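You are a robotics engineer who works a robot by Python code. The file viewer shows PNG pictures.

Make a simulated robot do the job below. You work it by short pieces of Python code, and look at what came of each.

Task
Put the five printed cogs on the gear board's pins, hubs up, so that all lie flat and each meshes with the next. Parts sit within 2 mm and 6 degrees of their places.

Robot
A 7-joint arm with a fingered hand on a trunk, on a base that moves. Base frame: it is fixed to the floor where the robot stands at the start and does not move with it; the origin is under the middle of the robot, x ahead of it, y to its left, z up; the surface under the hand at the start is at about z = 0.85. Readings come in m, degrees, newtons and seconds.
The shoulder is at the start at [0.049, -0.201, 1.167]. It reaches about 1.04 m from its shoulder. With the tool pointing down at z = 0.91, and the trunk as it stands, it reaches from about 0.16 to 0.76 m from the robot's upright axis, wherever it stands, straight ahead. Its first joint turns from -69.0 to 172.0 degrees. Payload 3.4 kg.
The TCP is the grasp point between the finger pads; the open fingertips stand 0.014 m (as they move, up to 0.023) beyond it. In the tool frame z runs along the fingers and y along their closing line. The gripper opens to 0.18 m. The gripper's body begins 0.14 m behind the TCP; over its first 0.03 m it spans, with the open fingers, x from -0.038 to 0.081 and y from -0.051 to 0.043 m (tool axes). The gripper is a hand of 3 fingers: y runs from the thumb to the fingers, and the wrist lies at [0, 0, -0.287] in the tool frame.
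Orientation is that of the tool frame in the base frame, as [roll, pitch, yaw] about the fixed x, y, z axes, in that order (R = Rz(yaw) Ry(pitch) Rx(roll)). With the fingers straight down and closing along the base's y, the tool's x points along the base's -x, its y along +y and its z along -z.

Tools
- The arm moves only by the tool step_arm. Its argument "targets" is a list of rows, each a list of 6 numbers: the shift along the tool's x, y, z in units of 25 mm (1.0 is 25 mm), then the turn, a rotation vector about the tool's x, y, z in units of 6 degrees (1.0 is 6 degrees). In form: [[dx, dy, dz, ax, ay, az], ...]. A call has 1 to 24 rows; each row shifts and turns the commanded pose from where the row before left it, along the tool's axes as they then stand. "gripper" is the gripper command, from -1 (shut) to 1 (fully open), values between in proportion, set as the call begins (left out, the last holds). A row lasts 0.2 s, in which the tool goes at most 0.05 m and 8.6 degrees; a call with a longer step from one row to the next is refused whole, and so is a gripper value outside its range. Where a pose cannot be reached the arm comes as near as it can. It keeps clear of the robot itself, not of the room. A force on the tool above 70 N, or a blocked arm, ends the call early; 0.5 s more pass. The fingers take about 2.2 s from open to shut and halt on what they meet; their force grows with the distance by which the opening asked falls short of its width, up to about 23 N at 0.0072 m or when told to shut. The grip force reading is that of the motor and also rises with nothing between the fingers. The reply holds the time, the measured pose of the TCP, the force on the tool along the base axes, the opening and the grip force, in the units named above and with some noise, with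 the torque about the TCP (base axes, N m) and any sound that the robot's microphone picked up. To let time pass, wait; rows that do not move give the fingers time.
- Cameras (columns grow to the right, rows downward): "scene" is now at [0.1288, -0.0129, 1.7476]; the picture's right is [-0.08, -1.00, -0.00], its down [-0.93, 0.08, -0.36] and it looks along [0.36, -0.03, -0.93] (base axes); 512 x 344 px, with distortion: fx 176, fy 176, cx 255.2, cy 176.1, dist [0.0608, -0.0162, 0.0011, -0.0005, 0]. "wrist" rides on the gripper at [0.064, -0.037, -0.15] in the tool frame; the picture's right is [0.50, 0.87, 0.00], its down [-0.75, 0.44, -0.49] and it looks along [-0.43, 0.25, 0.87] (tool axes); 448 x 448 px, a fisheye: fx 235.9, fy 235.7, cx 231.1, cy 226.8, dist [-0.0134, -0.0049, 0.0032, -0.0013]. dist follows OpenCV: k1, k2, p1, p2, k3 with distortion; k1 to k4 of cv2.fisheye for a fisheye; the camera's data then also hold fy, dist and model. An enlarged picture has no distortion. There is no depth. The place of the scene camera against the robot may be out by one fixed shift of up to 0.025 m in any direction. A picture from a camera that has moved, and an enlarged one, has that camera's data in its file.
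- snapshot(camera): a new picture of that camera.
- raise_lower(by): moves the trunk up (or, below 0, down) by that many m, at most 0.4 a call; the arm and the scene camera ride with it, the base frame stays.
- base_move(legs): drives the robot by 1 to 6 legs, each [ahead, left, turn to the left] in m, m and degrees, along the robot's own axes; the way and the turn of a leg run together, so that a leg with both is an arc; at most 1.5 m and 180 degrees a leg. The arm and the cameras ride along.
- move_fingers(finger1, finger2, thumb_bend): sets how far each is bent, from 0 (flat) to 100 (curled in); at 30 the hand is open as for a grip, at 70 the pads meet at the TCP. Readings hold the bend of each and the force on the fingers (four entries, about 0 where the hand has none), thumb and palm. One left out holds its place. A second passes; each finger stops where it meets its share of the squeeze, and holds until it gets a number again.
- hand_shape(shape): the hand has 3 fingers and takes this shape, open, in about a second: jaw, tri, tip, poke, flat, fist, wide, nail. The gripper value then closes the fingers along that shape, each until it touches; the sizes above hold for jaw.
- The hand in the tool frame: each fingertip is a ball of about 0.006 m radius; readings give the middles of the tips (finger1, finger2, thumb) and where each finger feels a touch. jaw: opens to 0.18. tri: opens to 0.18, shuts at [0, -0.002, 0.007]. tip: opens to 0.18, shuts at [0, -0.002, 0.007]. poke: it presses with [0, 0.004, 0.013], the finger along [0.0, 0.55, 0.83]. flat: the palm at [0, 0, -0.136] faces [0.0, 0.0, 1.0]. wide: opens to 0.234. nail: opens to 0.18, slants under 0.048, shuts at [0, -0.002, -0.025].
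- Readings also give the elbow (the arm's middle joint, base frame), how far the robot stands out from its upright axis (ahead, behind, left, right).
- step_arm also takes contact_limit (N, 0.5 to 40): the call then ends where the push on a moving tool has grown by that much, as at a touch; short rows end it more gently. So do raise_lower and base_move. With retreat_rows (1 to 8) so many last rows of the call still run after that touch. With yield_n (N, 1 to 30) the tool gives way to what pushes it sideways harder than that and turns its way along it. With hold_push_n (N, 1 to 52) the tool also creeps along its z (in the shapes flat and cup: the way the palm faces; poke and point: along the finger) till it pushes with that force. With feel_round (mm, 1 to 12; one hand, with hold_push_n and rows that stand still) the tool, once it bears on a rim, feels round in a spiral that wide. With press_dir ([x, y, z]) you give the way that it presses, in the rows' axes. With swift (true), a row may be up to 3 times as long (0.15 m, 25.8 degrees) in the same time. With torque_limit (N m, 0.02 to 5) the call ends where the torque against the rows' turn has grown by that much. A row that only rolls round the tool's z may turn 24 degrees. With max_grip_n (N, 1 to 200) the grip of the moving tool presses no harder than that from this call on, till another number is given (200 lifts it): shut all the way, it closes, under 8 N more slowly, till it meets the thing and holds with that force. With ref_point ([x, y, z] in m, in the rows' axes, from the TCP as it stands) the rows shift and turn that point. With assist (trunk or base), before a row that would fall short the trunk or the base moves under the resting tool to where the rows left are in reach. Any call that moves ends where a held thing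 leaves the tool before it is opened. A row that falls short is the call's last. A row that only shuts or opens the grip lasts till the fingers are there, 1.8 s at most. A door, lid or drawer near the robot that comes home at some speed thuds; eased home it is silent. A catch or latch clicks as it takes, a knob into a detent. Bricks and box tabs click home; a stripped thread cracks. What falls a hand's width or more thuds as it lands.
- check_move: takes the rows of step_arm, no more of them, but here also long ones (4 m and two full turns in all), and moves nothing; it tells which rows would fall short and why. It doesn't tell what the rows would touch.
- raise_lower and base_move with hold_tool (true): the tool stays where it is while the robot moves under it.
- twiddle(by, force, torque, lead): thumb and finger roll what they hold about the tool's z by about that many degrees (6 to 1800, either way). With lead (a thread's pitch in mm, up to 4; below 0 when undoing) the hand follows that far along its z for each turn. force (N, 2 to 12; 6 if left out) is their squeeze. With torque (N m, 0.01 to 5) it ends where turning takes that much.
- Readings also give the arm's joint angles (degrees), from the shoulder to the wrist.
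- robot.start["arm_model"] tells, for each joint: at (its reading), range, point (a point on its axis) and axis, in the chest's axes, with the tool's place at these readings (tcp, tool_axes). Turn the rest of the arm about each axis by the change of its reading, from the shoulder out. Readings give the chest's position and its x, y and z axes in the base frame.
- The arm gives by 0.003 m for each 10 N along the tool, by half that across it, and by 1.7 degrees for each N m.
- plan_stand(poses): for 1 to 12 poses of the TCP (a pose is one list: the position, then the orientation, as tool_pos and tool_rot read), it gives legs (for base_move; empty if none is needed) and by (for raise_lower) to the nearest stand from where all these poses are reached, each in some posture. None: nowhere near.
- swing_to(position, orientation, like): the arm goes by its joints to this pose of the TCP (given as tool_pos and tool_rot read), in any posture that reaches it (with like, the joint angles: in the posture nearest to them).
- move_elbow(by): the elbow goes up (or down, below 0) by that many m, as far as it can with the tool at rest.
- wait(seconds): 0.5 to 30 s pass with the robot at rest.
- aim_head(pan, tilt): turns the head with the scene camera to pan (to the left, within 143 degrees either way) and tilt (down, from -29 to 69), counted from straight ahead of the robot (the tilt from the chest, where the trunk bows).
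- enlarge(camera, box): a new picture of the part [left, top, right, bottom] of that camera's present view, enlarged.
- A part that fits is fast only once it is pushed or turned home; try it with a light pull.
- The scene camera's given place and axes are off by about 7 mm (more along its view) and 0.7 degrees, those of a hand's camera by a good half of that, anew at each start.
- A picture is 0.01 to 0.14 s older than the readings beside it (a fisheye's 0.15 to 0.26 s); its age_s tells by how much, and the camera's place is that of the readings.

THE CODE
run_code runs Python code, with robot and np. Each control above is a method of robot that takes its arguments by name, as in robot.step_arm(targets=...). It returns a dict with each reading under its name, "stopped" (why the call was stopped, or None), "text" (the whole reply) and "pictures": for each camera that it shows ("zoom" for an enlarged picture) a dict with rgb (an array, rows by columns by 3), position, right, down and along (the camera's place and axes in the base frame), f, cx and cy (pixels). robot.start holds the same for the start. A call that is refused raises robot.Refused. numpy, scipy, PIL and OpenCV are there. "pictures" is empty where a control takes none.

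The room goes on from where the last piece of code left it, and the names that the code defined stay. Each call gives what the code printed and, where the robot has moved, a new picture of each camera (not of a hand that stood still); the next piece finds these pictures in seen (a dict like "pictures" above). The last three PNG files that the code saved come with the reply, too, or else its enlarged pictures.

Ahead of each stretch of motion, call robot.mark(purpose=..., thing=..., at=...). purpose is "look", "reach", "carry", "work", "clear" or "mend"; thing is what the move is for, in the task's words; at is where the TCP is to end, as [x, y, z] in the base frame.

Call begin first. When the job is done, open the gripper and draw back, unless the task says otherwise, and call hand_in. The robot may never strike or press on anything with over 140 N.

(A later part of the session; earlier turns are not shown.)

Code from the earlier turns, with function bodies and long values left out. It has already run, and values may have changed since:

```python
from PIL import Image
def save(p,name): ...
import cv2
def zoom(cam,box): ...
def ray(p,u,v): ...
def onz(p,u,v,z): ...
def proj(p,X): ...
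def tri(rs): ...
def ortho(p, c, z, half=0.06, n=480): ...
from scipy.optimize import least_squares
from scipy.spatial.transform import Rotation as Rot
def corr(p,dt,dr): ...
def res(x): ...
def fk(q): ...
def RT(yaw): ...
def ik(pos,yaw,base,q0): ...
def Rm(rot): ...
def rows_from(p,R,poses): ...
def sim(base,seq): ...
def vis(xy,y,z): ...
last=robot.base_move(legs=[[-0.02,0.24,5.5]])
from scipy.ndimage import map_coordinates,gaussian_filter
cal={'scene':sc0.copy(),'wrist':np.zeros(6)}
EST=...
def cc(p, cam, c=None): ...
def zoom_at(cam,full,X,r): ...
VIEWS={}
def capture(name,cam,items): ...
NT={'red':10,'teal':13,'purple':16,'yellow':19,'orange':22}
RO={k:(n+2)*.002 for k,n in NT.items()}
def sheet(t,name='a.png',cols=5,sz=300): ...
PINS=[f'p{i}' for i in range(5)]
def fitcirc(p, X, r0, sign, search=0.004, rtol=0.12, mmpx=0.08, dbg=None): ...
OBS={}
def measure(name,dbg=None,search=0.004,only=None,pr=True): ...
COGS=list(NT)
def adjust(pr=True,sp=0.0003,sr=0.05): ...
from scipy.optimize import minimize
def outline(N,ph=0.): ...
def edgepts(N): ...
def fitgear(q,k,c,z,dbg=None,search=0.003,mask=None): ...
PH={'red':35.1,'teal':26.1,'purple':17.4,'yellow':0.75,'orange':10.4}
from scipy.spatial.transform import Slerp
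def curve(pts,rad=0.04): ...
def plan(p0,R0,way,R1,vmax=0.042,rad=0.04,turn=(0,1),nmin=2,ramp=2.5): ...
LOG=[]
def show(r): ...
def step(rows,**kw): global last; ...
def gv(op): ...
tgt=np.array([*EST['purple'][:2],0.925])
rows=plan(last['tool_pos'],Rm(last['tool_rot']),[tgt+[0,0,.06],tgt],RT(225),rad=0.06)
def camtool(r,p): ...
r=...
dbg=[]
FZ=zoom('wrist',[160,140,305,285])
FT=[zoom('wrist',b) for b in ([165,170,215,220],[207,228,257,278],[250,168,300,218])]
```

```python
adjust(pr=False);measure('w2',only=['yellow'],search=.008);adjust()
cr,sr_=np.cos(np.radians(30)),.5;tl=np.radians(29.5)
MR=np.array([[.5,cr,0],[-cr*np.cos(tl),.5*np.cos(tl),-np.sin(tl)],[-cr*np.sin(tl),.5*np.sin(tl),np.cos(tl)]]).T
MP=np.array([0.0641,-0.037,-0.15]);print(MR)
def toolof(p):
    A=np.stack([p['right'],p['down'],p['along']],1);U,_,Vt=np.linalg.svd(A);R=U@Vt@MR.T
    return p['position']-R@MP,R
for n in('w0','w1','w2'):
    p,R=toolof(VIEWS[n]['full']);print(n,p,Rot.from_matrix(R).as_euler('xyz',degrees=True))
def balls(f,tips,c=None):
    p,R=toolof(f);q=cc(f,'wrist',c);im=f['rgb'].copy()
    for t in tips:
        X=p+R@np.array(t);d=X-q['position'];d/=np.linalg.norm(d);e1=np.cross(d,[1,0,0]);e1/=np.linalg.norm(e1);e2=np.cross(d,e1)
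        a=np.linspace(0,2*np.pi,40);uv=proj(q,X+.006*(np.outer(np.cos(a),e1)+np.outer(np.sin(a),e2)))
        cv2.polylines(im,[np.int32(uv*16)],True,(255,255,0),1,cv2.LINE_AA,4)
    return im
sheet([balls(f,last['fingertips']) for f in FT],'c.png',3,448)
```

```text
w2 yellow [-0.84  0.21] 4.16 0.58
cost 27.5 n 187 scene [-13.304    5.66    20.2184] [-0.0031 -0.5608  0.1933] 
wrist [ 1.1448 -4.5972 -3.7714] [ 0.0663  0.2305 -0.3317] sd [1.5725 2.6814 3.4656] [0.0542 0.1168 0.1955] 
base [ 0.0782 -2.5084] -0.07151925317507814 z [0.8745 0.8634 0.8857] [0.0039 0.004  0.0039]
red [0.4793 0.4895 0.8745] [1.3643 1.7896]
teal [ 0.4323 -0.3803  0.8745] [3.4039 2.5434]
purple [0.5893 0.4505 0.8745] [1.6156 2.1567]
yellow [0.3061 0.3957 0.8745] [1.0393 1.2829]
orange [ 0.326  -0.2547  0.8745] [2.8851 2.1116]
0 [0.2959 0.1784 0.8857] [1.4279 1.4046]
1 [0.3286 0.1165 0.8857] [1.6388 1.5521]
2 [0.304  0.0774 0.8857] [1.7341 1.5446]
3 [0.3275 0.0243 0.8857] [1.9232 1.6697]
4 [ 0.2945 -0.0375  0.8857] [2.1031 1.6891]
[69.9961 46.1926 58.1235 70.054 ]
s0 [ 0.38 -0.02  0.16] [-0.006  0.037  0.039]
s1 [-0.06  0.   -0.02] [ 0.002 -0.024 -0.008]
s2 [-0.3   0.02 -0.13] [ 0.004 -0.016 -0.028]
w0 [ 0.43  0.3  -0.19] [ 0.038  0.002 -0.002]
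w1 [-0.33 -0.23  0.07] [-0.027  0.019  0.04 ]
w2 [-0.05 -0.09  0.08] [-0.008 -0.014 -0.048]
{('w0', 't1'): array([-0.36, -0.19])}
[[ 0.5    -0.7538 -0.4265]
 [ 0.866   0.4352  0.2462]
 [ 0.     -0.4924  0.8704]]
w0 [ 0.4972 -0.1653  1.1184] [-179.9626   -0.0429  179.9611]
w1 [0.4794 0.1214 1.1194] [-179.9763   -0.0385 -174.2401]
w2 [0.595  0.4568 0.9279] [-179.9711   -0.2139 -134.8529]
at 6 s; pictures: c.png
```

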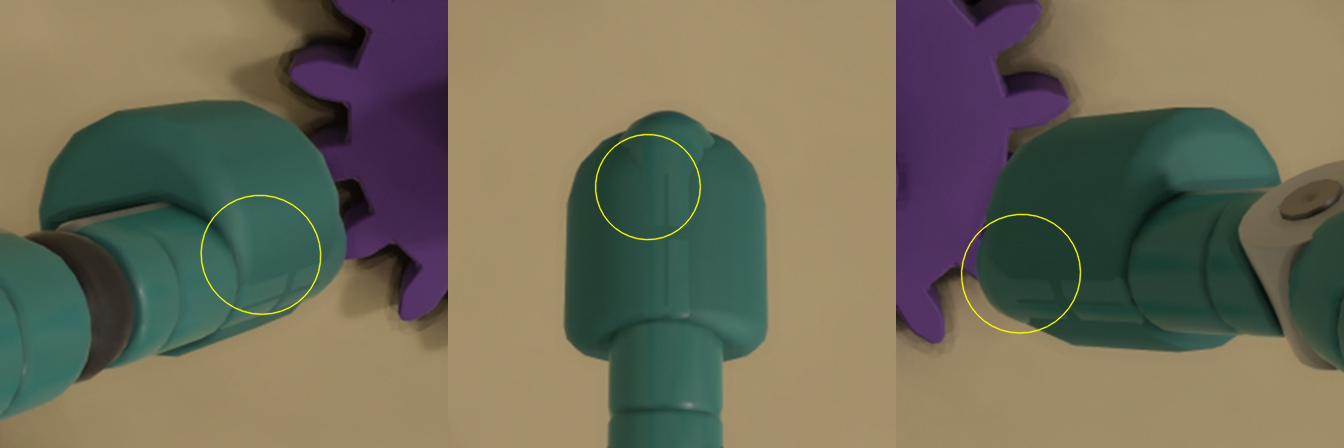

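```python
BALL=[(FT[0],last['fingertips'][2],(288,238)),(FT[1],last['fingertips'][1],(218,161)),(FT[2],last['fingertips'][0],(139,255))]
def extra(x):
    r=[]
    for f,t,uv in BALL:
        p,R=toolof(f);r+=list((proj(cc(f,'wrist',x[6:12]),p+R@np.array(t))[0]-uv)/4)
    return r
def adjust(pr=True,sp=0.0003,sr=0.05):
    names=sorted({n for n,f in OBS});nv=len(names)
    def unpack(x):
        E={k:np.array([*x[18+2*j:20+2*j],x[15]]) for j,k in enumerate(COGS)}
        for i in range(5):
            E[f'w{i}']=np.array([*x[28+2*i:30+2*i],x[16]]);E[f't{i}']=np.array([*x[28+2*i:30+2*i],x[17]])
        return E
    def res(x,det=False):
        r=[*(x[0:3]/0.013),*(x[3:6]/np.radians(.5)),*(x[6:9]/0.003),*(x[9:12]/np.radians(.3)),*(x[12:14]/0.002),x[14]/np.radians(.15)]+extra(x)
        E=unpack(x);pv=x[38:].reshape(nv,6);r+=list((pv/np.r_[[sp]*3,[np.radians(sr)]*3]).ravel());D={}
        for (n,f),(z,uv) in OBS.items():
            cam=VIEWS[n]['cam'];c=(x[:6] if cam=='scene' else x[6:12])+pv[names.index(n)];X=E[f].copy()
            if n in('w0','s0'): X=X+[x[12]-x[14]*X[1],x[13]+x[14]*X[0],0]
            q=cc(z,cam,c);e=(onz(q,*uv,X[2])-X)[:2]
            sg=0.0002 if (cam=='scene' or n=='w0') else 0.0001
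            r+=list(e/sg);D[n,f]=e*1000
        return D if det else np.array(r)
    x0=np.r_[cal['scene'],cal['wrist'],0,0,0,EST['red'][2],EST['w0'][2],EST['t0'][2],np.ravel([EST[k][:2] for k in COGS]),np.ravel([EST[f'w{i}'][:2] for i in range(5)]),np.zeros(6*nv)]
    s=least_squares(res,x0,x_scale=0.001,loss='soft_l1',f_scale=2,max_nfev=25);x=s.x
    sd=np.sqrt(np.diag(np.linalg.inv(s.jac.T@s.jac)))
    cal['scene']=x[:6].copy();cal['wrist']=x[6:12].copy();EST.update(unpack(x))
    if pr:
        print('cost',round(s.cost,1),'n',len(s.fun),'scene',x[:3]*1e3,np.degrees(x[3:6]),'\nwrist',x[6:9]*1e3,np.degrees(x[9:12]),'sd',sd[6:9]*1e3,np.degrees(sd[9:12]),'\nbase',x[12:14]*1e3,np.degrees(x[14]),'z',x[15:18],sd[15:18],'extra',np.round(extra(x),1))
        for j,k in enumerate(COGS): print(k,EST[k],sd[18+2*j:20+2*j]*1e3)
        for i in range(5): print(i,EST[f't{i}'],sd[28+2*i:30+2*i]*1e3)
        print(np.linalg.norm(np.diff(x[28:38].reshape(5,2),axis=0),axis=1)*1e3)
        for n,pv in zip(names,x[38:].reshape(nv,6)): print(n,np.round(pv[:3]*1e3,2),np.round(np.degrees(pv[3:]),3))
        print({k:np.round(e,2) for k,e in res(x,True).items() if np.abs(e).max()>.3})
adjust()
sheet([balls(f,last['fingertips']) for f in FT],'c.png',3,448)
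r=robot.snapshot(camera='wrist');print(r.keys(),toolof(r['pictures']['wrist'])[0])
print(robot.check_move(targets=[[0,0,0,0,0,0]]))
```

```text
cost 29.2 n 193 scene [-12.1512   3.3466  14.3691] [ 0.0261 -0.5698  0.226 ] 
wrist [-0.8823 -2.2424 -8.1871] [ 0.0446  0.2109 -0.3021] sd [0.3154 0.3244 1.5161] [0.0524 0.0678 0.1039] 
base [-0.0226 -2.0504] -0.07051587687316223 z [0.8787 0.8674 0.8898] [0.0016 0.0016 0.0016] extra [-0.1 -0.3 -0.1  0.4 -0.1  0.1]
red [0.4811 0.4893 0.8787] [0.4457 0.7276]
teal [ 0.4333 -0.3829  0.8787] [1.508  0.9972]
purple [0.5913 0.4501 0.8787] [0.4783 0.792 ]
yellow [0.3073 0.3952 0.8787] [0.4515 0.6285]
orange [ 0.3268 -0.2569  0.8787] [1.2723 0.8428]
0 [0.2969 0.1773 0.8898] [0.5933 0.5568]
1 [0.3297 0.1152 0.8898] [0.664  0.5477]
2 [0.305  0.0761 0.8898] [0.7248 0.5701]
3 [0.3285 0.0228 0.8898] [0.7994 0.5886]
4 [ 0.2954 -0.0391  0.8898] [0.9023 0.6482]
[70.1805 46.3107 58.2688 70.2185]
s0 [ 0.42 -0.01  0.22] [-0.008  0.041  0.04 ]
s1 [-0.06 -0.   -0.04] [ 0.004 -0.027 -0.008]
s2 [-0.33  0.01 -0.17] [ 0.005 -0.017 -0.028]
w0 [ 0.46  0.33 -0.22] [0.039 0.007 0.002]
w1 [-0.28 -0.12  0.02] [-0.037  0.027  0.048]
w2 [-0.05 -0.25  0.16] [ 0.003 -0.021 -0.062]
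{('w0', 't1'): array([-0.36, -0.18])}
dict_keys(['stopped', 'text', 'taken', 'pictures']) [0.595  0.4568 0.9279]
{'stopped': None, 'text': 'every row is in reach\nfingertips at the last pose, as now bent (base frame): [[0.569, 0.45, 0.919], [0.604, 0.485, 0.919], [0.617, 0.437, 0.919]]', 'every row is in reach': '', 'fingertips at the last pose, as now bent (base frame)': [[0.569, 0.45, 0.919], [0.604, 0.485, 0.919], [0.617, 0.437, 0.919]], 'pictures': {}}
at 6 s; pictures: scene, wrist, c.png
```

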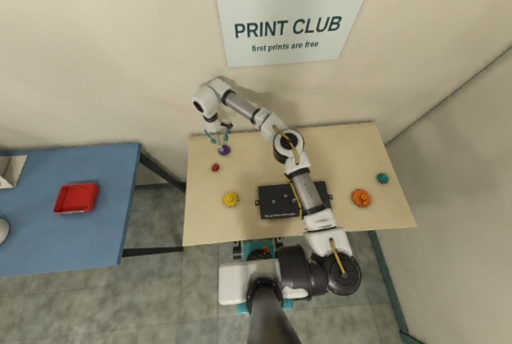

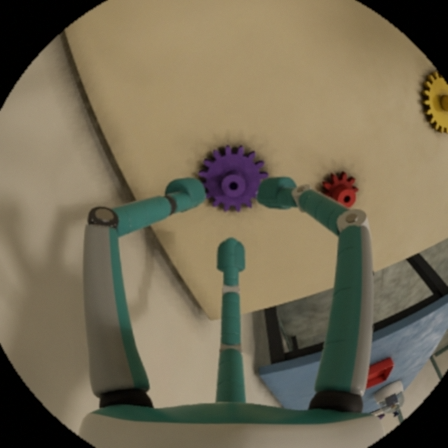

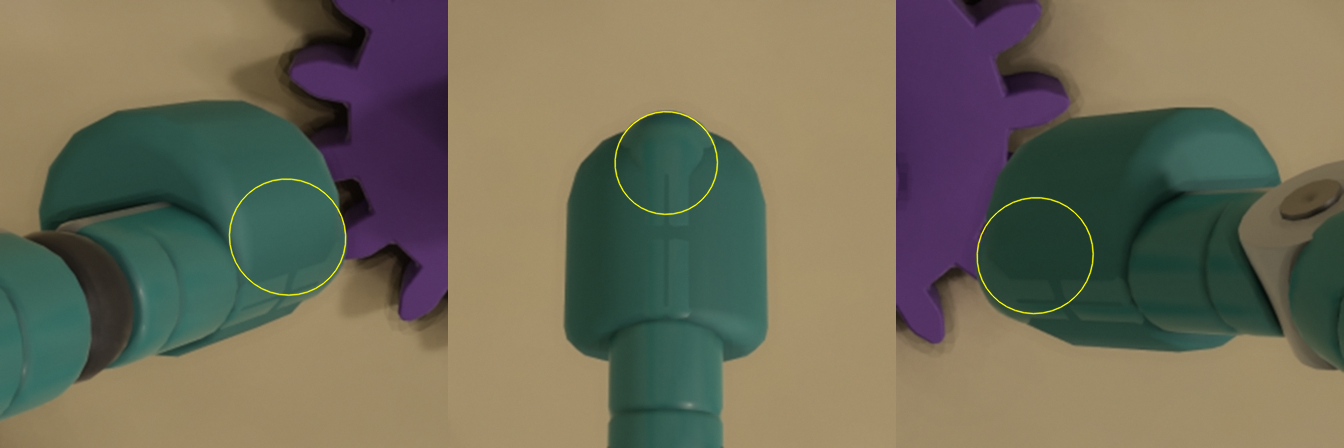

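```python
def here():
    return toolof(robot.snapshot(camera='wrist')['pictures']['wrist'])
p0,R0=here();tgt=np.array([*EST['purple'][:2],0.877])
rows=plan(p0,R0,[tgt+[0,0,.025],tgt],RT(225),vmax=0.012,rad=0.015,ramp=1.5)
robot.mark(purpose='reach',thing='purple cog',at=tgt.tolist())
r=step(rows,contact_limit=5)
v=capture('w3','wrist',['purple','red','yellow']);print(tgt,toolof(v['full'])[0],Rot.from_matrix(toolof(v['full'])[1]).as_euler('xyz',degrees=True))
dbg=[];measure('w3',dbg)
FZ=zoom('wrist',[170,170,295,295]);Image.fromarray(balls(FZ,last['fingertips'])).resize((896,896),Image.BICUBIC).save('b.png')
```

```text
{'stopped': None, 'time_s': 8.8, 'tool_pos': [0.5933, 0.4509, 0.8742], 'tool_rot': [179.9, 0.2, -135.2], 'wrist_force': [-0.4, 0.1, 0.0], 'torque': [-0.01, -0.01, 0.01], 'opening': 0.0454, 'grasp_force': 0.0, 'finger forces': [0.0, 0.0, 0.0, 0.0, 0.0, 0.0], 'fingertips': [[0.0247, 0.0142, 0.0072], [-0.0255, 0.0147, 0.0072], [-0.0002, -0.0291, 0.0071]], 'joint angles': [97.7, -4.7, -97.0, 44.1, -83.3, 86.4, 99.4]}
[0.5913 0.4501 0.877 ] [0.5942 0.4509 0.8737] [ 179.876     0.1908 -135.2204]
w3 purple [ 2.13 -4.16] 4.12 1.0
w3 red [-1.25 -3.95] 4.04 0.21
at 9 s; pictures: scene, wrist, b.png
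```

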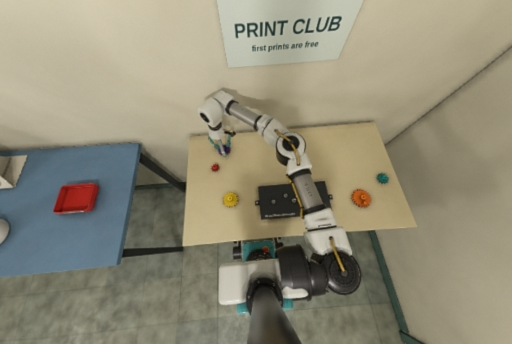

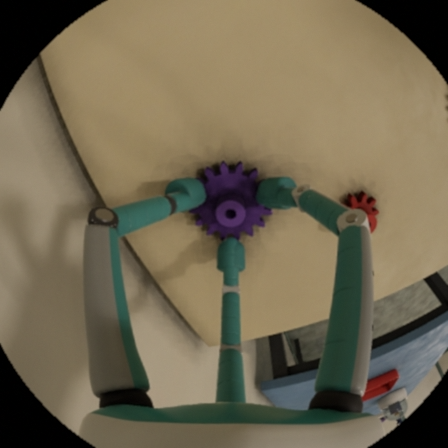

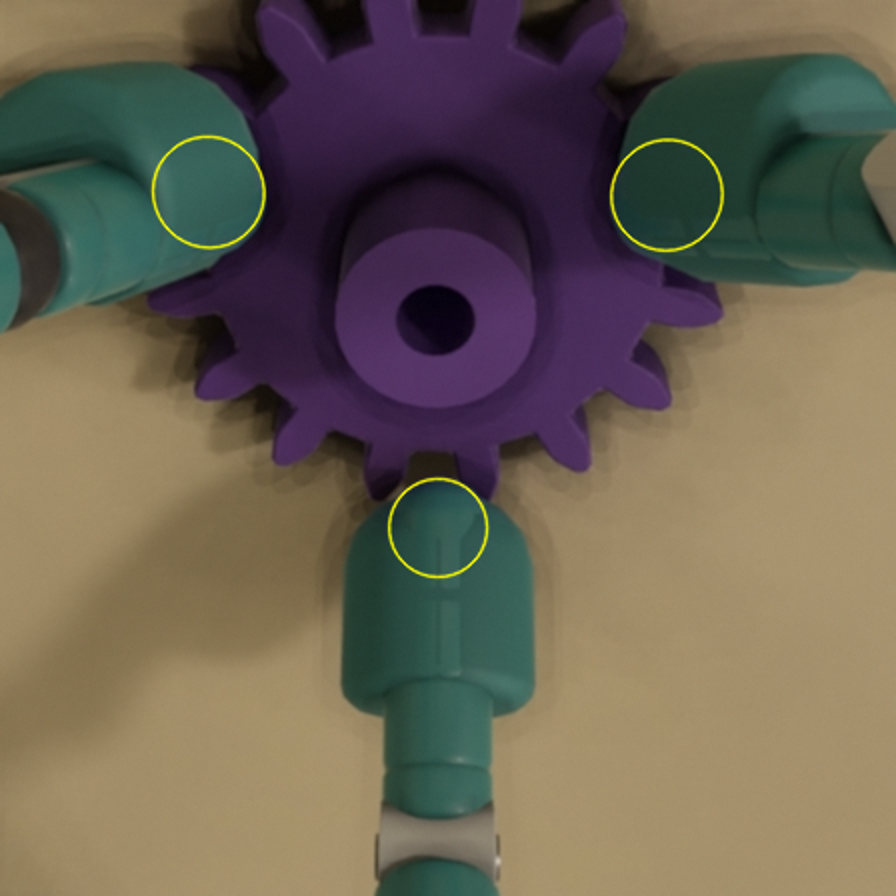

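```python
GO={};HR={}
def measure_gears(name,dbg=None,only=None):
    v=VIEWS[name]
    for k in COGS:
        if (name,k) in OBS and (only is None or k in only):
            z=v['z'][k];q=cc(z,v['cam']);h=onz(q,*OBS[name,k][1],EST[k][2])
            r=fitcirc(q,h,.0042,-1,search=0.001);d=q['position'][2]-h[2];HR[name,k]=(r[1]/d,r[2])
            c,ph,scl,sco=fitgear(q,k,h,h[2]-.017,dbg,search=.002)
            GO[name,k]=(z,proj(q,c)[0],scl/(d+.017),sco,ph)
            print(name,k,'hole r',round(r[1]*1e3,3),'outline',np.round((c-h)[:2]*1e3,2),'ph',round(ph,2),'scale',round(scl,4),round(sco,2))
dbg=[]
for n in ('s0','s1','s2','w0','w1','w2','w3'): measure_gears(n,dbg)
sheet(dbg[-5:],cols=5,sz=300)
def cmdpose():
    T=[]
    for j in range(12):
        d=np.array([j,(j*5)%12,(j*7)%12])/12*0.001-0.00046
        R=Rm(last['tool_rot']);r=robot.check_move(targets=[[*(R.T@d/0.025),0,0,0]])
        T.append(np.array(r['fingertips at the last pose, as now bent (base frame)'])-d)
    T=np.mean(T,0);return T.mean(0)-R@np.mean(last['fingertips'],0)
print(cmdpose())
```

```text
s0 red hole r 4.228 outline [-0.4   0.26] ph 35.32 scale 1.0118 0.17
s0 teal hole r 4.25 outline [ 0.07 -0.12] ph 26.29 scale 0.9867 0.36
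s0 purple hole r 4.216 outline [-0.04  0.52] ph 17.61 scale 0.9893 0.42
s0 yellow hole r 4.24 outline [-0.09  0.36] ph 0.89 scale 0.9831 0.44
s0 orange hole r 4.252 outline [ 0.05 -0.08] ph 10.58 scale 0.9891 0.41
s1 red hole r 4.253 outline [-0.36  0.07] ph 35.18 scale 1.0199 0.17
s1 purple hole r 4.293 outline [0.1  0.26] ph 17.56 scale 0.987 0.43
s1 yellow hole r 4.272 outline [-0.14  0.2 ] ph 0.94 scale 0.9826 0.43
s2 red hole r 4.253 outline [-0.38  0.02] ph 35.04 scale 1.0224 0.16
s2 teal hole r 4.263 outline [-0.06 -0.28] ph 26.3 scale 0.9834 0.35
s2 yellow hole r 4.25 outline [-0.07  0.22] ph 0.96 scale 0.9825 0.43
s2 orange hole r 4.239 outline [-0.06 -0.25] ph 10.66 scale 0.9872 0.42
w0 red hole r 4.156 outline [-0.93  0.39] ph 34.56 scale 0.9972 0.15
w0 teal hole r 4.226 outline [-0.11 -0.08] ph 26.16 scale 0.9926 0.34
w0 yellow hole r 4.169 outline [-0.47  1.14] ph 0.8 scale 0.9821 0.4
w0 orange hole r 4.215 outline [-0.2   0.03] ph 10.53 scale 0.987 0.4
w1 red hole r 4.199 outline [-0.4  0.5] ph 35.2 scale 1.0016 0.22
w1 purple hole r 4.214 outline [-0.05  0.6 ] ph 17.63 scale 0.9839 0.4
w1 yellow hole r 4.231 outline [-0.36  0.57] ph 0.93 scale 0.9804 0.3
w2 red hole r 4.275 outline [-0.74  0.13] ph 35.17 scale 0.9789 0.18
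w2 purple hole r 4.265 outline [-0.28  0.31] ph 17.44 scale 0.9874 0.39
w2 yellow hole r 4.168 outline [-1.07  0.19] ph 0.84 scale 0.9844 0.38
w3 purple hole r 4.121 outline [-0.33  0.44] ph 17.51 scale 0.9733 0.17
[0.5929 0.4504 0.8746]
at 9 s; pictures: scene, wrist, a.png
```

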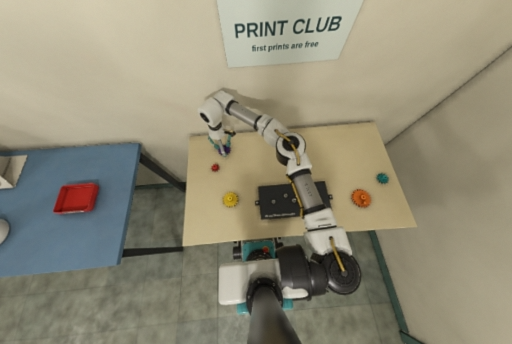

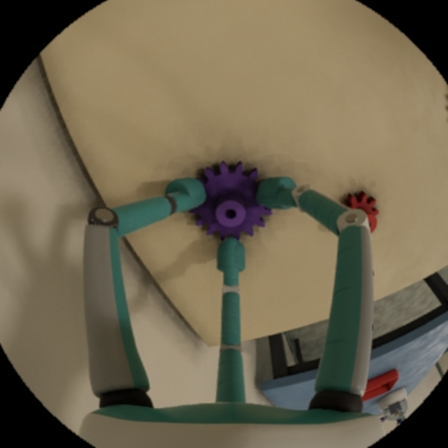

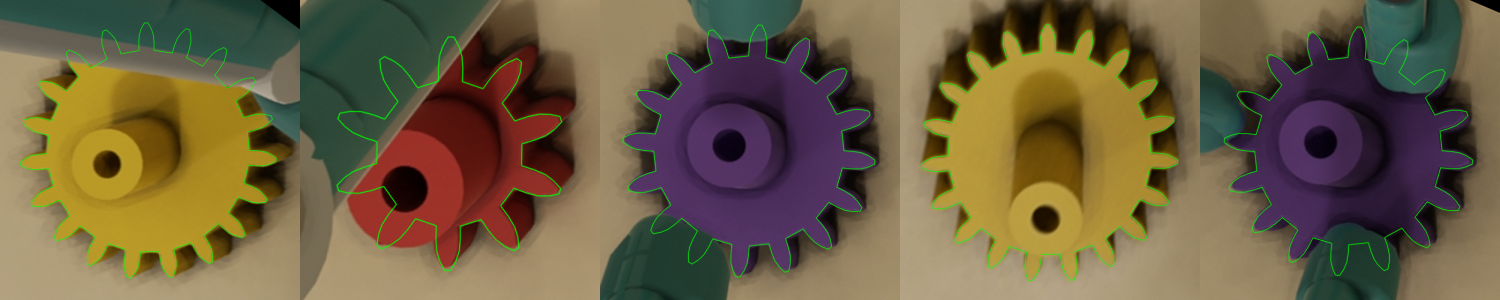

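```python
PV={};GEO={'hub':.016,'hr':.00422,'scale':{k:.986 for k in COGS}}
def adjust(pr=True,sp=0.001,sr=0.06):
    names=sorted({n for n,f in OBS});nv=len(names);NB=45
    def unpack(x):
        E={k:np.array([*x[18+2*j:20+2*j],x[15]]) for j,k in enumerate(COGS)}
        for i in range(5):
            E[f'w{i}']=np.array([*x[28+2*i:30+2*i],x[16]]);E[f't{i}']=np.array([*x[28+2*i:30+2*i],x[17]])
        return E
    def res(x,det=False):
        r=[*(x[0:3]/[.013,.013,.015]),*(x[3:6]/np.radians(.5)),*(x[6:9]/[.003,.003,.005]),*(x[9:12]/np.radians(.3)),*(x[12:14]/0.002),x[14]/np.radians(.15)]+extra(x)
        E=unpack(x);pv=x[NB:].reshape(nv,6);r+=list((pv/np.r_[[sp]*3,[np.radians(sr)]*3]).ravel());D={}
        r+=list((x[40:45]-.986)/.02)
        Q={n:cc(VIEWS[n]['full'],VIEWS[n]['cam'],(x[:6] if VIEWS[n]['cam']=='scene' else x[6:12])+pv[i]) for i,n in enumerate(names)}
        def hit(n,z,uv,zz):
            q=Q[n];d=(uv[0]-z['cx'])/z['f']*q['right']+(uv[1]-z['cy'])/z['f']*q['down']+q['along']
            return q['position']+d*(zz-q['position'][2])/d[2]
        for (n,f),(z,uv) in OBS.items():
            cam=VIEWS[n]['cam'];X=E[f].copy()
            if n in('w0','s0'): X=X+[x[12]-x[14]*X[1],x[13]+x[14]*X[0],0]
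            e=(hit(n,z,uv,X[2])-X)[:2];far=(cam=='scene' or n=='w0')
            r+=list(e/(0.0002 if far else 0.0001));D[n,f]=e*1000
            if (n,f) in HR and cam=='wrist':
                r.append((HR[n,f][0]*(Q[n]['position'][2]-X[2])-x[39])/(0.00002 if HR[n,f][1]>.95 and not far else 0.00006))
            if (n,f) in GO and f!='red':
                z,uv,sd_,sco,ph=GO[n,f];zz=X[2]-x[38]
                r+=list((hit(n,z,uv,zz)-X)[:2]/.0003);r.append((sd_*(Q[n]['position'][2]-zz)-x[40+COGS.index(f)])/(.003 if cam=='wrist' else .005))
        return D if det else np.array(r)
    x0=np.r_[cal['scene'],cal['wrist'],0,0,0,EST['red'][2],EST['w0'][2],EST['t0'][2],np.ravel([EST[k][:2] for k in COGS]),np.ravel([EST[f'w{i}'][:2] for i in range(5)]),GEO['hub'],GEO['hr'],[GEO['scale'][k] for k in COGS],np.ravel([PV.get(n,np.zeros(6)) for n in names])]
    s=least_squares(res,x0,x_scale='jac',loss='soft_l1',f_scale=2,max_nfev=30);x=s.x
    sd=np.sqrt(np.diag(np.linalg.inv(s.jac.T@s.jac)))
    cal['scene']=x[:6].copy();cal['wrist']=x[6:12].copy();EST.update(unpack(x));PV.update(zip(names,x[NB:].reshape(nv,6)))
    GEO.update(hub=x[38],hr=x[39],scale=dict(zip(COGS,x[40:45])))
    if pr:
        print('cost',round(s.cost,1),'n',len(s.fun),'scene',x[:3]*1e3,np.degrees(x[3:6]),'\nwrist',x[6:9]*1e3,np.degrees(x[9:12]),'sd',sd[6:9]*1e3,np.degrees(sd[9:12]),'\nbase',x[12:14]*1e3,np.degrees(x[14]),'z',x[15:18],sd[15:18],'extra',np.round(extra(x),1),x[38:40]*1e3,x[40:45])
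        for j,k in enumerate(COGS): print(k,EST[k],sd[18+2*j:20+2*j]*1e3)
        for i in range(5): print(i,EST[f't{i}'],sd[28+2*i:30+2*i]*1e3)
        print(np.linalg.norm(np.diff(x[28:38].reshape(5,2),axis=0),axis=1)*1e3)
        for n in names: print(n,np.round(PV[n][:3]*1e3,2),np.round(np.degrees(PV[n][3:]),3))
        print({k:np.round(e,2) for k,e in res(x,True).items() if np.abs(e).max()>.3})
def truetool(n):
    return toolof(cc(VIEWS[n]['full'],'wrist',PV[n]))
adjust()
for n in ('w2','w3'):
    p,R=truetool(n);print(n,p,'hub in tool',R.T@(EST['purple']-p)*1e3,EST['purple']-p)
```

```text
cost 39.1 n 268 scene [-12.9826   3.3325  14.2173] [ 0.0321 -0.4999  0.3788] 
wrist [-0.7155 -2.2252 -8.0946] [ 0.0408  0.1287 -0.1693] sd [0.3645 0.335  1.5519] [0.0589 0.092  0.1416] 
base [ 0.5538 -0.8105] -0.03633678190224602 z [0.8774 0.8663 0.8887] [0.0018 0.0018 0.0018] extra [-0.1 -0.2  0.3  0.3 -0.  -0.1] [16.3829  4.2375] [0.986  0.9908 0.9859 0.9825 0.989 ]
red [0.4825 0.4889 0.8774] [0.9801 1.1627]
teal [ 0.432  -0.3846  0.8774] [2.0057 1.8663]
purple [0.5928 0.4494 0.8774] [0.9723 1.1433]
yellow [0.3081 0.3953 0.8774] [0.9761 1.1229]
orange [ 0.3256 -0.258   0.8774] [1.7143 1.635 ]
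0 [0.2971 0.177  0.8887] [0.968  1.0498]
1 [0.3297 0.1147 0.8887] [0.9947 1.038 ]
2 [0.3049 0.0756 0.8887] [1.069  1.1035]
3 [0.3283 0.0221 0.8887] [1.1307 1.1343]
4 [ 0.2949 -0.0397  0.8887] [1.267  1.2635]
[70.2839 46.3794 58.3583 70.321 ]
s0 [ 0.54 -0.1   0.28] [-0.026 -0.009  0.03 ]
s1 [-0.06  0.06 -0.1 ] [ 0.013 -0.01  -0.002]
s2 [-0.55  0.06 -0.13] [ 0.013  0.012 -0.022]
w0 [ 0.84  0.24 -0.19] [ 0.037 -0.025 -0.035]
w1 [-1.22 -0.81  0.21] [-0.03   0.031  0.079]
w2 [-1.66 -1.11  0.72] [ 0.005 -0.014 -0.039]
w3 [ 1.51  2.24 -0.82] [-0.012  0.01  -0.001]
{('w0', 't1'): array([-0.36, -0.14])}
w2 [0.5965 0.4557 0.9268] hub in tool [ 6.9803 -1.7777 49.3815] [-0.0037 -0.0064 -0.0494]
w3 [0.5931 0.4528 0.8755] hub in tool [ 2.6361 -2.212  -1.8854] [-0.0003 -0.0034  0.0019]
at 9 s; pictures: none, as the robot has not moved
```

```python
v=capture('w3b','wrist',['purple']);print(toolof(v['full'])[0],v['full']['age_s'])
measure('w3b',search=.006);measure_gears('w3b')
a=VIEWS['w3']['z']['purple'];b=v['z']['purple']
def camdir(z,uv): return np.array([(uv[0]-z['cx'])/z['f'],(uv[1]-z['cy'])/z['f']])
for n in ('w2','w3','w3b'): print(n,camdir(*OBS[n,'purple']),VIEWS[n]['full']['position'],VIEWS[n]['full']['along'])
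print(LOG[-1]['text'])
```

```text
[0.5942 0.4509 0.8737] 0.226
w3b purple [ 0.88 -2.75] 4.16 1.0
w3b purple hole r 4.158 outline [-0.31  0.38] ph 17.35 scale 0.9776 0.2
w2 [ 0.0106 -0.1744] [0.5764 0.3857 1.0782] [ 0.1242  0.4734 -0.8721]
w3 [-0.0017 -0.0531] [0.5746 0.3789 1.0234] [ 0.13    0.4785 -0.8684]
w3b [-0.0016 -0.0527] [0.5746 0.3789 1.0234] [ 0.13    0.4785 -0.8684]
time_s: 8.8
tool_pos: [0.5933, 0.4509, 0.8742]
tool_rot: [179.9, 0.2, -135.2]
wrist_force: [-0.4, 0.1, 0.0]
torque: [-0.01, -0.01, 0.01]
opening: 0.0454
grasp_force: 0.0
shape: jaw
bend: [60.0, 60.0, 60.0]
finger forces: [0.0, 0.0, 0.0, 0.0, 0.0, 0.0]
fingertips: [[0.0247, 0.0142, 0.0072], [-0.0255, 0.0147, 0.0072], [-0.0002, -0.0291, 0.0071]]
joint angles: [97.7, -4.7, -97.0, 44.1, -83.3, 86.4, 99.4]
elbow: [0.4108, 0.1433, 1.1835]
joints allow a turn about the tool's z of: [70.0, -270.0]
trunk travel left (down, up): [-0.275, 0.267]
robot x, y, heading: [-0.0305, 0.2386, 5.8]
stands out: [0.742, 0.274, 0.258, 0.266]
chest position: [0.0016, 0.2386, 1.1708]
chest axes: [[0.9903, 0.0988, -0.0976], [-0.0992, 0.9951, 0.0012], [0.0973, 0.0085, 0.9952]]
head pan, tilt: [-4.6, 68.8]
at 9 s; pictures: 105_zoom.png
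```

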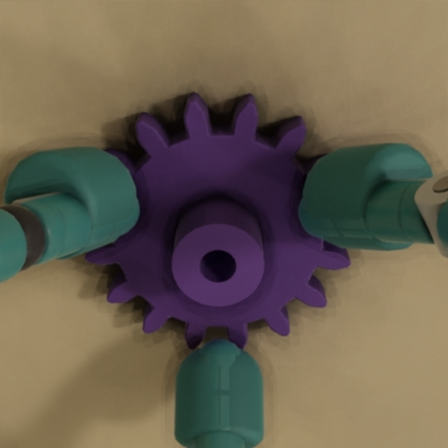

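```python
R=Rm(last['tool_rot'])
d=R.T@np.array([-0.0003,-0.003,0.0003])/0.025
robot.mark(purpose='reach',thing='purple cog',at=[0.593,0.448,0.8745])
r=step([[*d,0,0,0]]+[[0]*6]*4,gripper=-1);print(r['text'])
v=capture('w4','wrist',['purple'])
FZ=zoom('wrist',[170,160,295,285]);Image.fromarray(balls(FZ,last['fingertips'])).resize((896,896),Image.BICUBIC).save('b.png')
```

```text
{'stopped': None, 'time_s': 10.5, 'tool_pos': [0.5936, 0.4475, 0.8753], 'tool_rot': [179.9, 0.2, -135.2], 'wrist_force': [-0.8, 0.7, -0.6], 'torque': [0.01, 0.01, 0.01], 'opening': 0.0185, 'grasp_force': 22.5, 'finger forces': [22.6, 20.0, 0.0, 0.0, 21.3, 0.2], 'fingertips': [[0.0121, 0.0077, 0.0065], [-0.0118, 0.006, 0.0057], [0.0002, -0.0117, 0.0057]], 'joint angles': [97.8, -4.2, -97.0, 44.9, -83.3, 86.3, 99.6]}
time_s: 10.5
tool_pos: [0.5936, 0.4475, 0.8753]
tool_rot: [179.9, 0.2, -135.2]
wrist_force: [-0.8, 0.7, -0.6]
mean force: [-0.04, -0.1, 0.13]
torque: [0.01, 0.01, 0.01]
opening: 0.0185
grasp_force: 22.5
shape: jaw
bend: [66.0, 67.0, 66.0]
finger forces: [22.6, 20.0, 0.0, 0.0, 21.3, 0.2]
fingertips: [[0.0121, 0.0077, 0.0065], [-0.0118, 0.006, 0.0057], [0.0002, -0.0117, 0.0057]]
touch: [[0.0095, 0.0069, 0.0067], [-0.0081, 0.0046, 0.0061], [0.0009, -0.0093, 0.0061]]
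joint angles: [97.8, -4.2, -97.0, 44.9, -83.3, 86.3, 99.6]
elbow: [0.4092, 0.1371, 1.183]
joints allow a turn about the tool's z of: [70.0, -270.0]
trunk travel left (down, up): [-0.275, 0.267]
robot x, y, heading: [-0.0305, 0.2386, 5.8]
stands out: [0.741, 0.274, 0.258, 0.266]
chest position: [0.0014, 0.2385, 1.1708]
chest axes: [[0.9903, 0.0988, -0.0975], [-0.0992, 0.9951, 0.0013], [0.0971, 0.0084, 0.9952]]
head pan, tilt: [-4.6, 68.8]
at 10 s; pictures: scene, wrist, b.png
```

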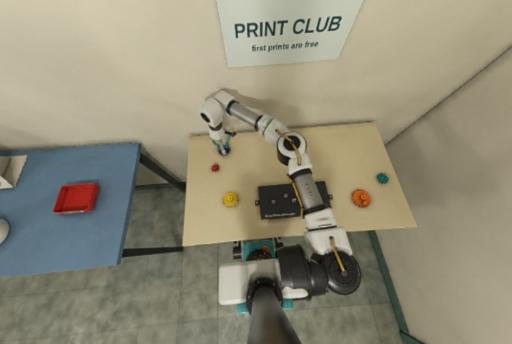

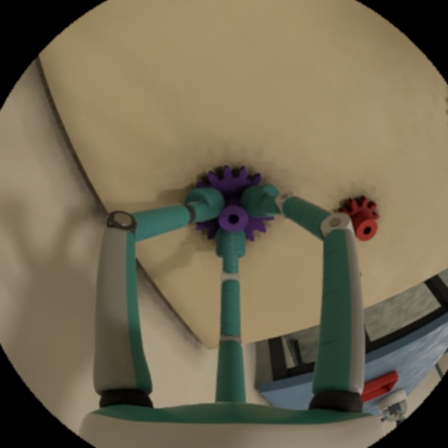

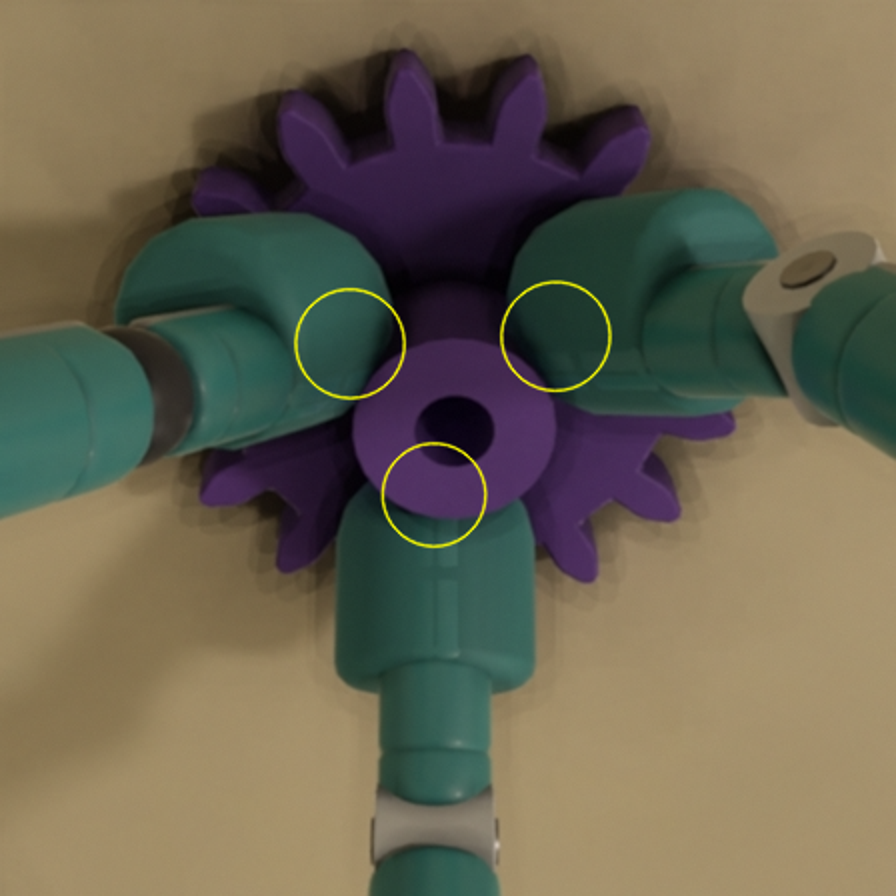

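```python
def virt(full,p,R):
    q=dict(full);q['position']=np.array(p)+R@MP;q['right'],q['down'],q['along']=(R@MR).T
    return cc(q,'wrist')
f=VIEWS['w4']['full'];t=[]
for yaw in (180,195,210,225,240,255,270,300):
    q=virt(f,[*EST['t4'][:2],.925],RT(yaw));im=f['rgb'].copy()
    for i in range(5):
        uv=proj(q,[EST[f'w{i}'],EST[f't{i}']]).astype(int);cv2.circle(im,tuple(map(int,uv[0])),7,(255,255,255),1);cv2.line(im,tuple(map(int,uv[0])),tuple(map(int,uv[1])),(255,0,0),2)
    cv2.putText(im,str(yaw),(180,40),0,1,(255,255,255),2);t.append(im)
sheet(t,cols=4,sz=400)
def fitheld(name,k,dbg=None,h0=None):
    # pose of a held cog in the tool frame, from its hole and its tooth outline
    v=VIEWS[name];z=v['z'][k];p,R=toolof(z);q=cc(z,'wrist');F=np.diag([1.,-1,-1])@R.T
    q=dict(q);q['position']=F@(q['position']-p)
    for a in('right','down','along'): q[a]=F@q[a]
    h=np.array([0,0,.002]) if h0 is None else np.array(h0)*[1,-1,-1]
    for it in range(2):
        h,r,inl=fitcirc(q,h,GEO['hr'],-1,search=.005 if it==0 else .001)
        ho=fitcirc(q,h,.011,1,search=.0005,rtol=.04)
        c,ph,scl,sco=fitgear(q,k,h,h[2]-GEO['hub'],dbg if it else None,search=.002)
        o=q['position'];s1=GEO['hr']/r;s2=GEO['scale'][k]/scl
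        z1=(o+(h-o)*s1)[2];z2=(o+(c-o)*s2)[2]+GEO['hub'];zz=z1 if k=='red' else .5*z1+.5*z2
        h=o+(h-o)*(zz-o[2])/(h[2]-o[2]);c=o+(c-o)*(zz-GEO['hub']-o[2])/(c[2]-o[2])
    m=np.array([1,-1,-1]);print('held',k,'hole',np.round(h*m*1e3,2),'face',np.round(c*m*1e3,2),'z by hole/outline',round(-z1*1e3,2),round(-z2*1e3,2),'phase-yaw',round(ph,2),'q',round(inl,2),round(sco,2),'hub r',None if ho is None else (round(ho[1]*1e3,3),round(ho[2],2)))
    return h*m,c*m,ph
dbg=[];fitheld('w3b','purple',dbg);fitheld('w4','purple',dbg);sheet(dbg,'b.png',2,500)
```

```text
held purple hole [ 2.15 -1.96 -0.93] face [ 2.53 -1.72 15.46] z by hole/outline -0.67 -1.18 phase-yaw 17.57 q 1.0 0.2 hub r (np.float64(10.833), np.float64(0.94))
held purple hole [ 1.53  0.77 -5.39] face [ 1.46  0.86 10.99] z by hole/outline -4.19 -6.6 phase-yaw 15.92 q 1.0 0.08 hub r (np.float64(10.77), np.float64(0.86))
at 10 s; pictures: a.png, b.png
```

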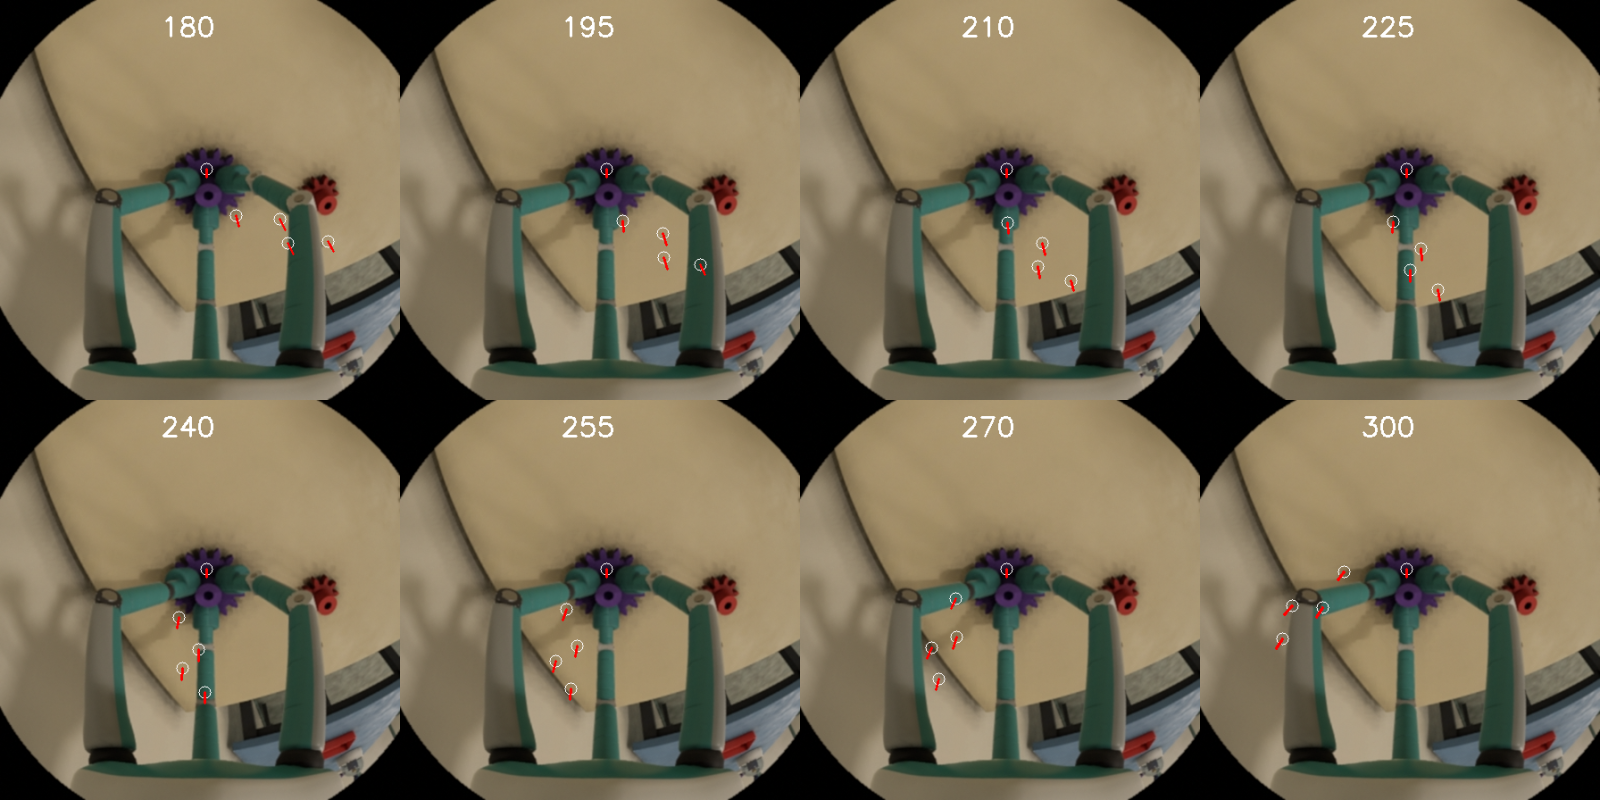

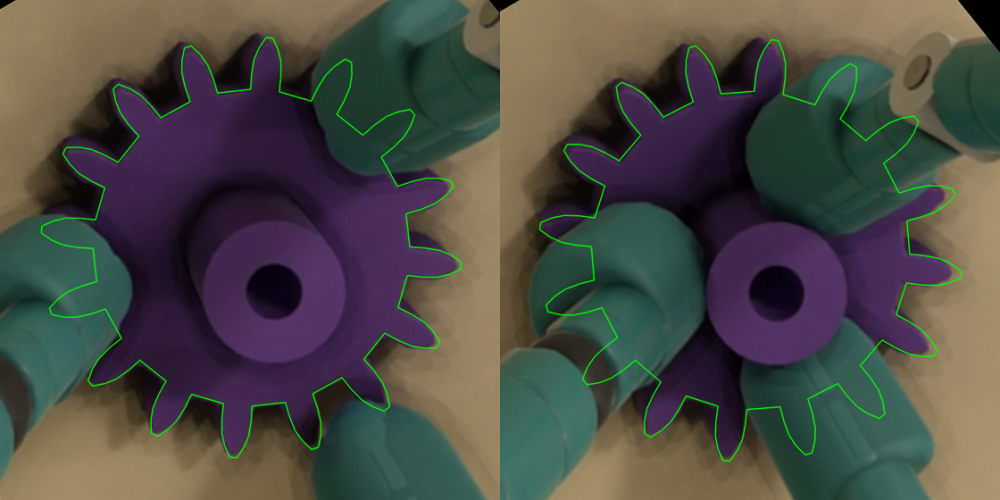

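```python
COL={'purple':(95,50,115),'red':(175,40,32),'yellow':(215,180,40),'orange':(175,80,22),'teal':(30,95,80)}
PROF=np.array([[-5.35,2.45],[-2.9,2.45],[-.45,2.25],[1.5,1.65],[3.4,.6]])*1e-3
def outl(N,PROF=PROF):
    rp=N*.002;pts=[]
    for i in range(N):
        a=2*np.pi*i/N;Rz=np.array([[np.cos(a),-np.sin(a)],[np.sin(a),np.cos(a)]])
        t=np.array([[rp+r,-w] for r,w in PROF]+[[rp+r,w] for r,w in PROF[::-1]]);t[[0,-1],0]=np.sqrt((rp+PROF[0,0])**2-t[0,1]**2)
        pts.append(t@Rz.T)
    return np.vstack(pts)
def chroma(a):
    l=np.log(np.asarray(a,float)+6);return np.stack([l[...,0]-l[...,1],l[...,2]-l[...,1]],-1)
GEO.update(th=.008,hubr=.0109)
def fit3d(q,k,h,ph,free=(0,1,2,3,4,5),dbg=None,tilt=(0,0),circles=True,ts=2.0,win=(9,6,4,3,3),geo=None):
    # q: camera in a z-up frame; h: hub top centre; ph: tooth phase (deg). x = h, tilt x,y, phase, hub, th, hubr, hr, radial offset, side offset
    N=NT[k];o=outl(N);o2=np.roll(o,-1,0);Pn=[];Nn=[]
    for a,b in zip(o,o2):
        L=np.linalg.norm(b-a);n=max(1,int(round(L/.0008)));t=(b-a)/L
        for s in (np.arange(n)+.5)/n: Pn.append(a+(b-a)*s);Nn.append([t[1],-t[0]])
    Pn,Nn=np.array(Pn),np.array(Nn);a=np.linspace(0,2*np.pi,72,endpoint=False);U=np.stack([np.cos(a),np.sin(a)],1)
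    img=q['rgb'].astype(float);sm=np.stack([gaussian_filter(img[...,j],.8) for j in range(3)],-1)
    ch=chroma(sm);lum=sm.max(2);Hh,Ww=lum.shape
    x=np.r_[h,np.radians(tilt),np.radians(ph),GEO['hub'],GEO['th'],GEO['hubr'],GEO['hr'],*(geo if geo is not None else GEO.get(k,(0,0)))]
    def W3(x,P2,z): return x[:3]+np.c_[P2,np.broadcast_to(z,len(P2))]@(Rot.from_rotvec([x[3],x[4],0])*Rot.from_rotvec([0,0,x[5]])).as_matrix().T
    Rn=Pn/np.linalg.norm(Pn,axis=1)[:,None];m=len(Pn);NN=np.vstack([Nn,Nn,U,-U])
    def pts(x,e=0):
        Q=Pn+Rn*x[10]+Nn*x[11]
        return proj(q,W3(x,np.vstack([Q,Q,U*x[8],U*x[9]])+e*NN,np.r_[[-x[6]]*m,[-x[6]-x[7]]*m,[0]*144]))
    def S(I,uv): return map_coordinates(I,[uv[...,1],uv[...,0]],order=1,mode='nearest')
    free=list(free);c0=chroma(COL[k]);sc_=np.array([1e-3]*3+[.01]*3+[1e-3]*6)
    hubuv=proj(q,W3(x,U*.0075,0));cm=np.array([np.median(S(ch[...,j],hubuv)) for j in range(2)])
    if np.linalg.norm(cm-c0)<.5: c0=cm
    D=np.linalg.norm(ch-c0,axis=-1)
    for w in win:
        uv=pts(x);tg=np.stack([-NN[:,1],NN[:,0]],1);Q=Pn+Rn*x[10]+Nn*x[11]
        t2=proj(q,W3(x,np.vstack([Q,Q,U*x[8],U*x[9]])+1e-4*tg,np.r_[[-x[6]]*m,[-x[6]-x[7]]*m,[0]*144]))-uv
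        n2=np.stack([t2[:,1],-t2[:,0]],1);n2/=np.linalg.norm(n2,axis=1)[:,None];n2*=np.sign(((pts(x,1e-4)-uv)*n2).sum(1))[:,None]
        M=np.zeros((Hh,Ww),np.uint8)
        for zz in np.linspace(0,1,25): cv2.fillPoly(M,[np.int32((uv[:m]*(1-zz)+uv[m:2*m]*zz)*16)],1,8,4)
        for zz in np.linspace(0,1,15): cv2.fillPoly(M,[np.int32(proj(q,W3(x,U*x[8],-x[6]*zz))*16)],1,8,4)
        vis=np.r_[(S(M.astype(float),(uv+n2*2)[:2*m])<.1)&(S(M.astype(float),(uv+n2*(w+2))[:2*m])<.1),[circles]*144]
        vis&=(uv[:,0]>3)&(uv[:,0]<Ww-4)&(uv[:,1]>3)&(uv[:,1]<Hh-4)
        s=np.arange(-w,w+.01,.25);line=uv[:,None]+n2[:,None]*s[None,:,None]
        g=np.gradient(S(D,line),axis=1)*4;gl=-np.gradient(S(lum,line),axis=1)*4
        g[2*m:]=gl[2*m:]/40;j=g.argmax(1);gm=g.max(1);tp=uv+n2*s[j][:,None]
        # place the edge at the steepest change of the plain colour near the chroma edge
        gc=np.sqrt(sum(np.gradient(S(sm[...,c],line),axis=1)**2 for c in range(3)));gc[np.abs(s[None]-s[j][:,None])>1.6]=0
        j2=gc.argmax(1);tp=uv+n2*s[j2][:,None]
        ok=vis&(j>0)&(j<len(s)-1)&(gm>.05)
        ok[:2*m]&=(S(D,(tp-n2*3))<.45)[:2*m]
        if k!='teal': ok[:2*m]&=~((S(ch[...,0],tp+n2*3)<-.3))[:2*m]
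        def f(u):
            y=x.copy();y[free]+=u*sc_[free]
            return np.r_[((pts(y)-tp)*n2).sum(1)[ok],(y[3:5]-np.radians(tilt))/np.radians(ts)]
        r=least_squares(f,np.zeros(len(free)),loss='cauchy',f_scale=max(.5,w/6));x[free]+=r.x*sc_[free]
    inl=np.abs(r.fun[:-2])<1
    if dbg is not None:
        im=cv2.resize(np.uint8(255*(q['rgb']/255.)**.7),None,fx=2,fy=2,interpolation=cv2.INTER_CUBIC);uv=pts(x)
        for p_,i_ in zip(uv[ok],inl): cv2.circle(im,(int(p_[0]*2+1),int(p_[1]*2+1)),1,(0,255,0) if i_ else (255,255,255),-1)
        dbg.append(im)
    return x,int(inl.sum()),int(ok.sum())
def fmt(x): return 'h %s tilt %s ph %.2f geo %s'%(np.round(x[:3]*1e3,2),np.round(np.degrees(x[3:5]),2),np.degrees(x[5]),np.round(x[6:]*1e3,2))
dbg=[]
for n,k in (('w2','purple'),('w1','purple'),('w1','yellow'),('w2','yellow'),('w1','red'),('w2','red'),('w0','teal'),('w0','orange')):
    q=cc(VIEWS[n]['z'][k],'wrist',cal['wrist']+PV[n]);h=onz(q,*OBS[n,k][1],EST[k][2])
    x,a,b=fit3d(q,k,h,PH[k],free=(0,1,5,6,7,8,9,10,11),dbg=dbg);print(n,k,fmt(x),a,b)
sheet(dbg,cols=4,sz=400)
```

```text
w2 purple h [592.74 449.34 877.41] tilt [0. 0.] ph 17.52 geo [16.41  7.29 10.9   4.26 -0.03  0.31] 429 530
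w1 purple h [592.84 449.33 877.41] tilt [0. 0.] ph 17.50 geo [16.65  7.75 10.91  4.23 -0.59  0.52] 374 423
w1 yellow h [308.11 395.22 877.41] tilt [0. 0.] ph 0.84 geo [16.32  8.31 10.92  4.25 -0.25  0.18] 364 411
w2 yellow h [308.19 395.3  877.41] tilt [0. 0.] ph 0.42 geo [20.52  3.93 10.91  4.03 -0.56  0.52] 267 352
w1 red h [482.46 488.77 877.41] tilt [0. 0.] ph 34.76 geo [16.65  7.5  10.65  4.23 -0.57  0.63] 244 281
w2 red h [482.56 488.93 877.41] tilt [0. 0.] ph 34.46 geo [16.47  7.78 10.86  4.28 -0.32  0.34] 213 252
w0 teal h [ 432.25 -385.74  877.41] tilt [0. 0.] ph 25.96 geo [16.64  7.12 10.92  4.21 -0.5   0.51] 393 482
w0 orange h [ 326.11 -258.91  877.41] tilt [0. 0.] ph 10.32 geo [16.64  0.12 10.93  4.22 -0.39  0.43] 1058 1229
at 10 s; pictures: a.png
```

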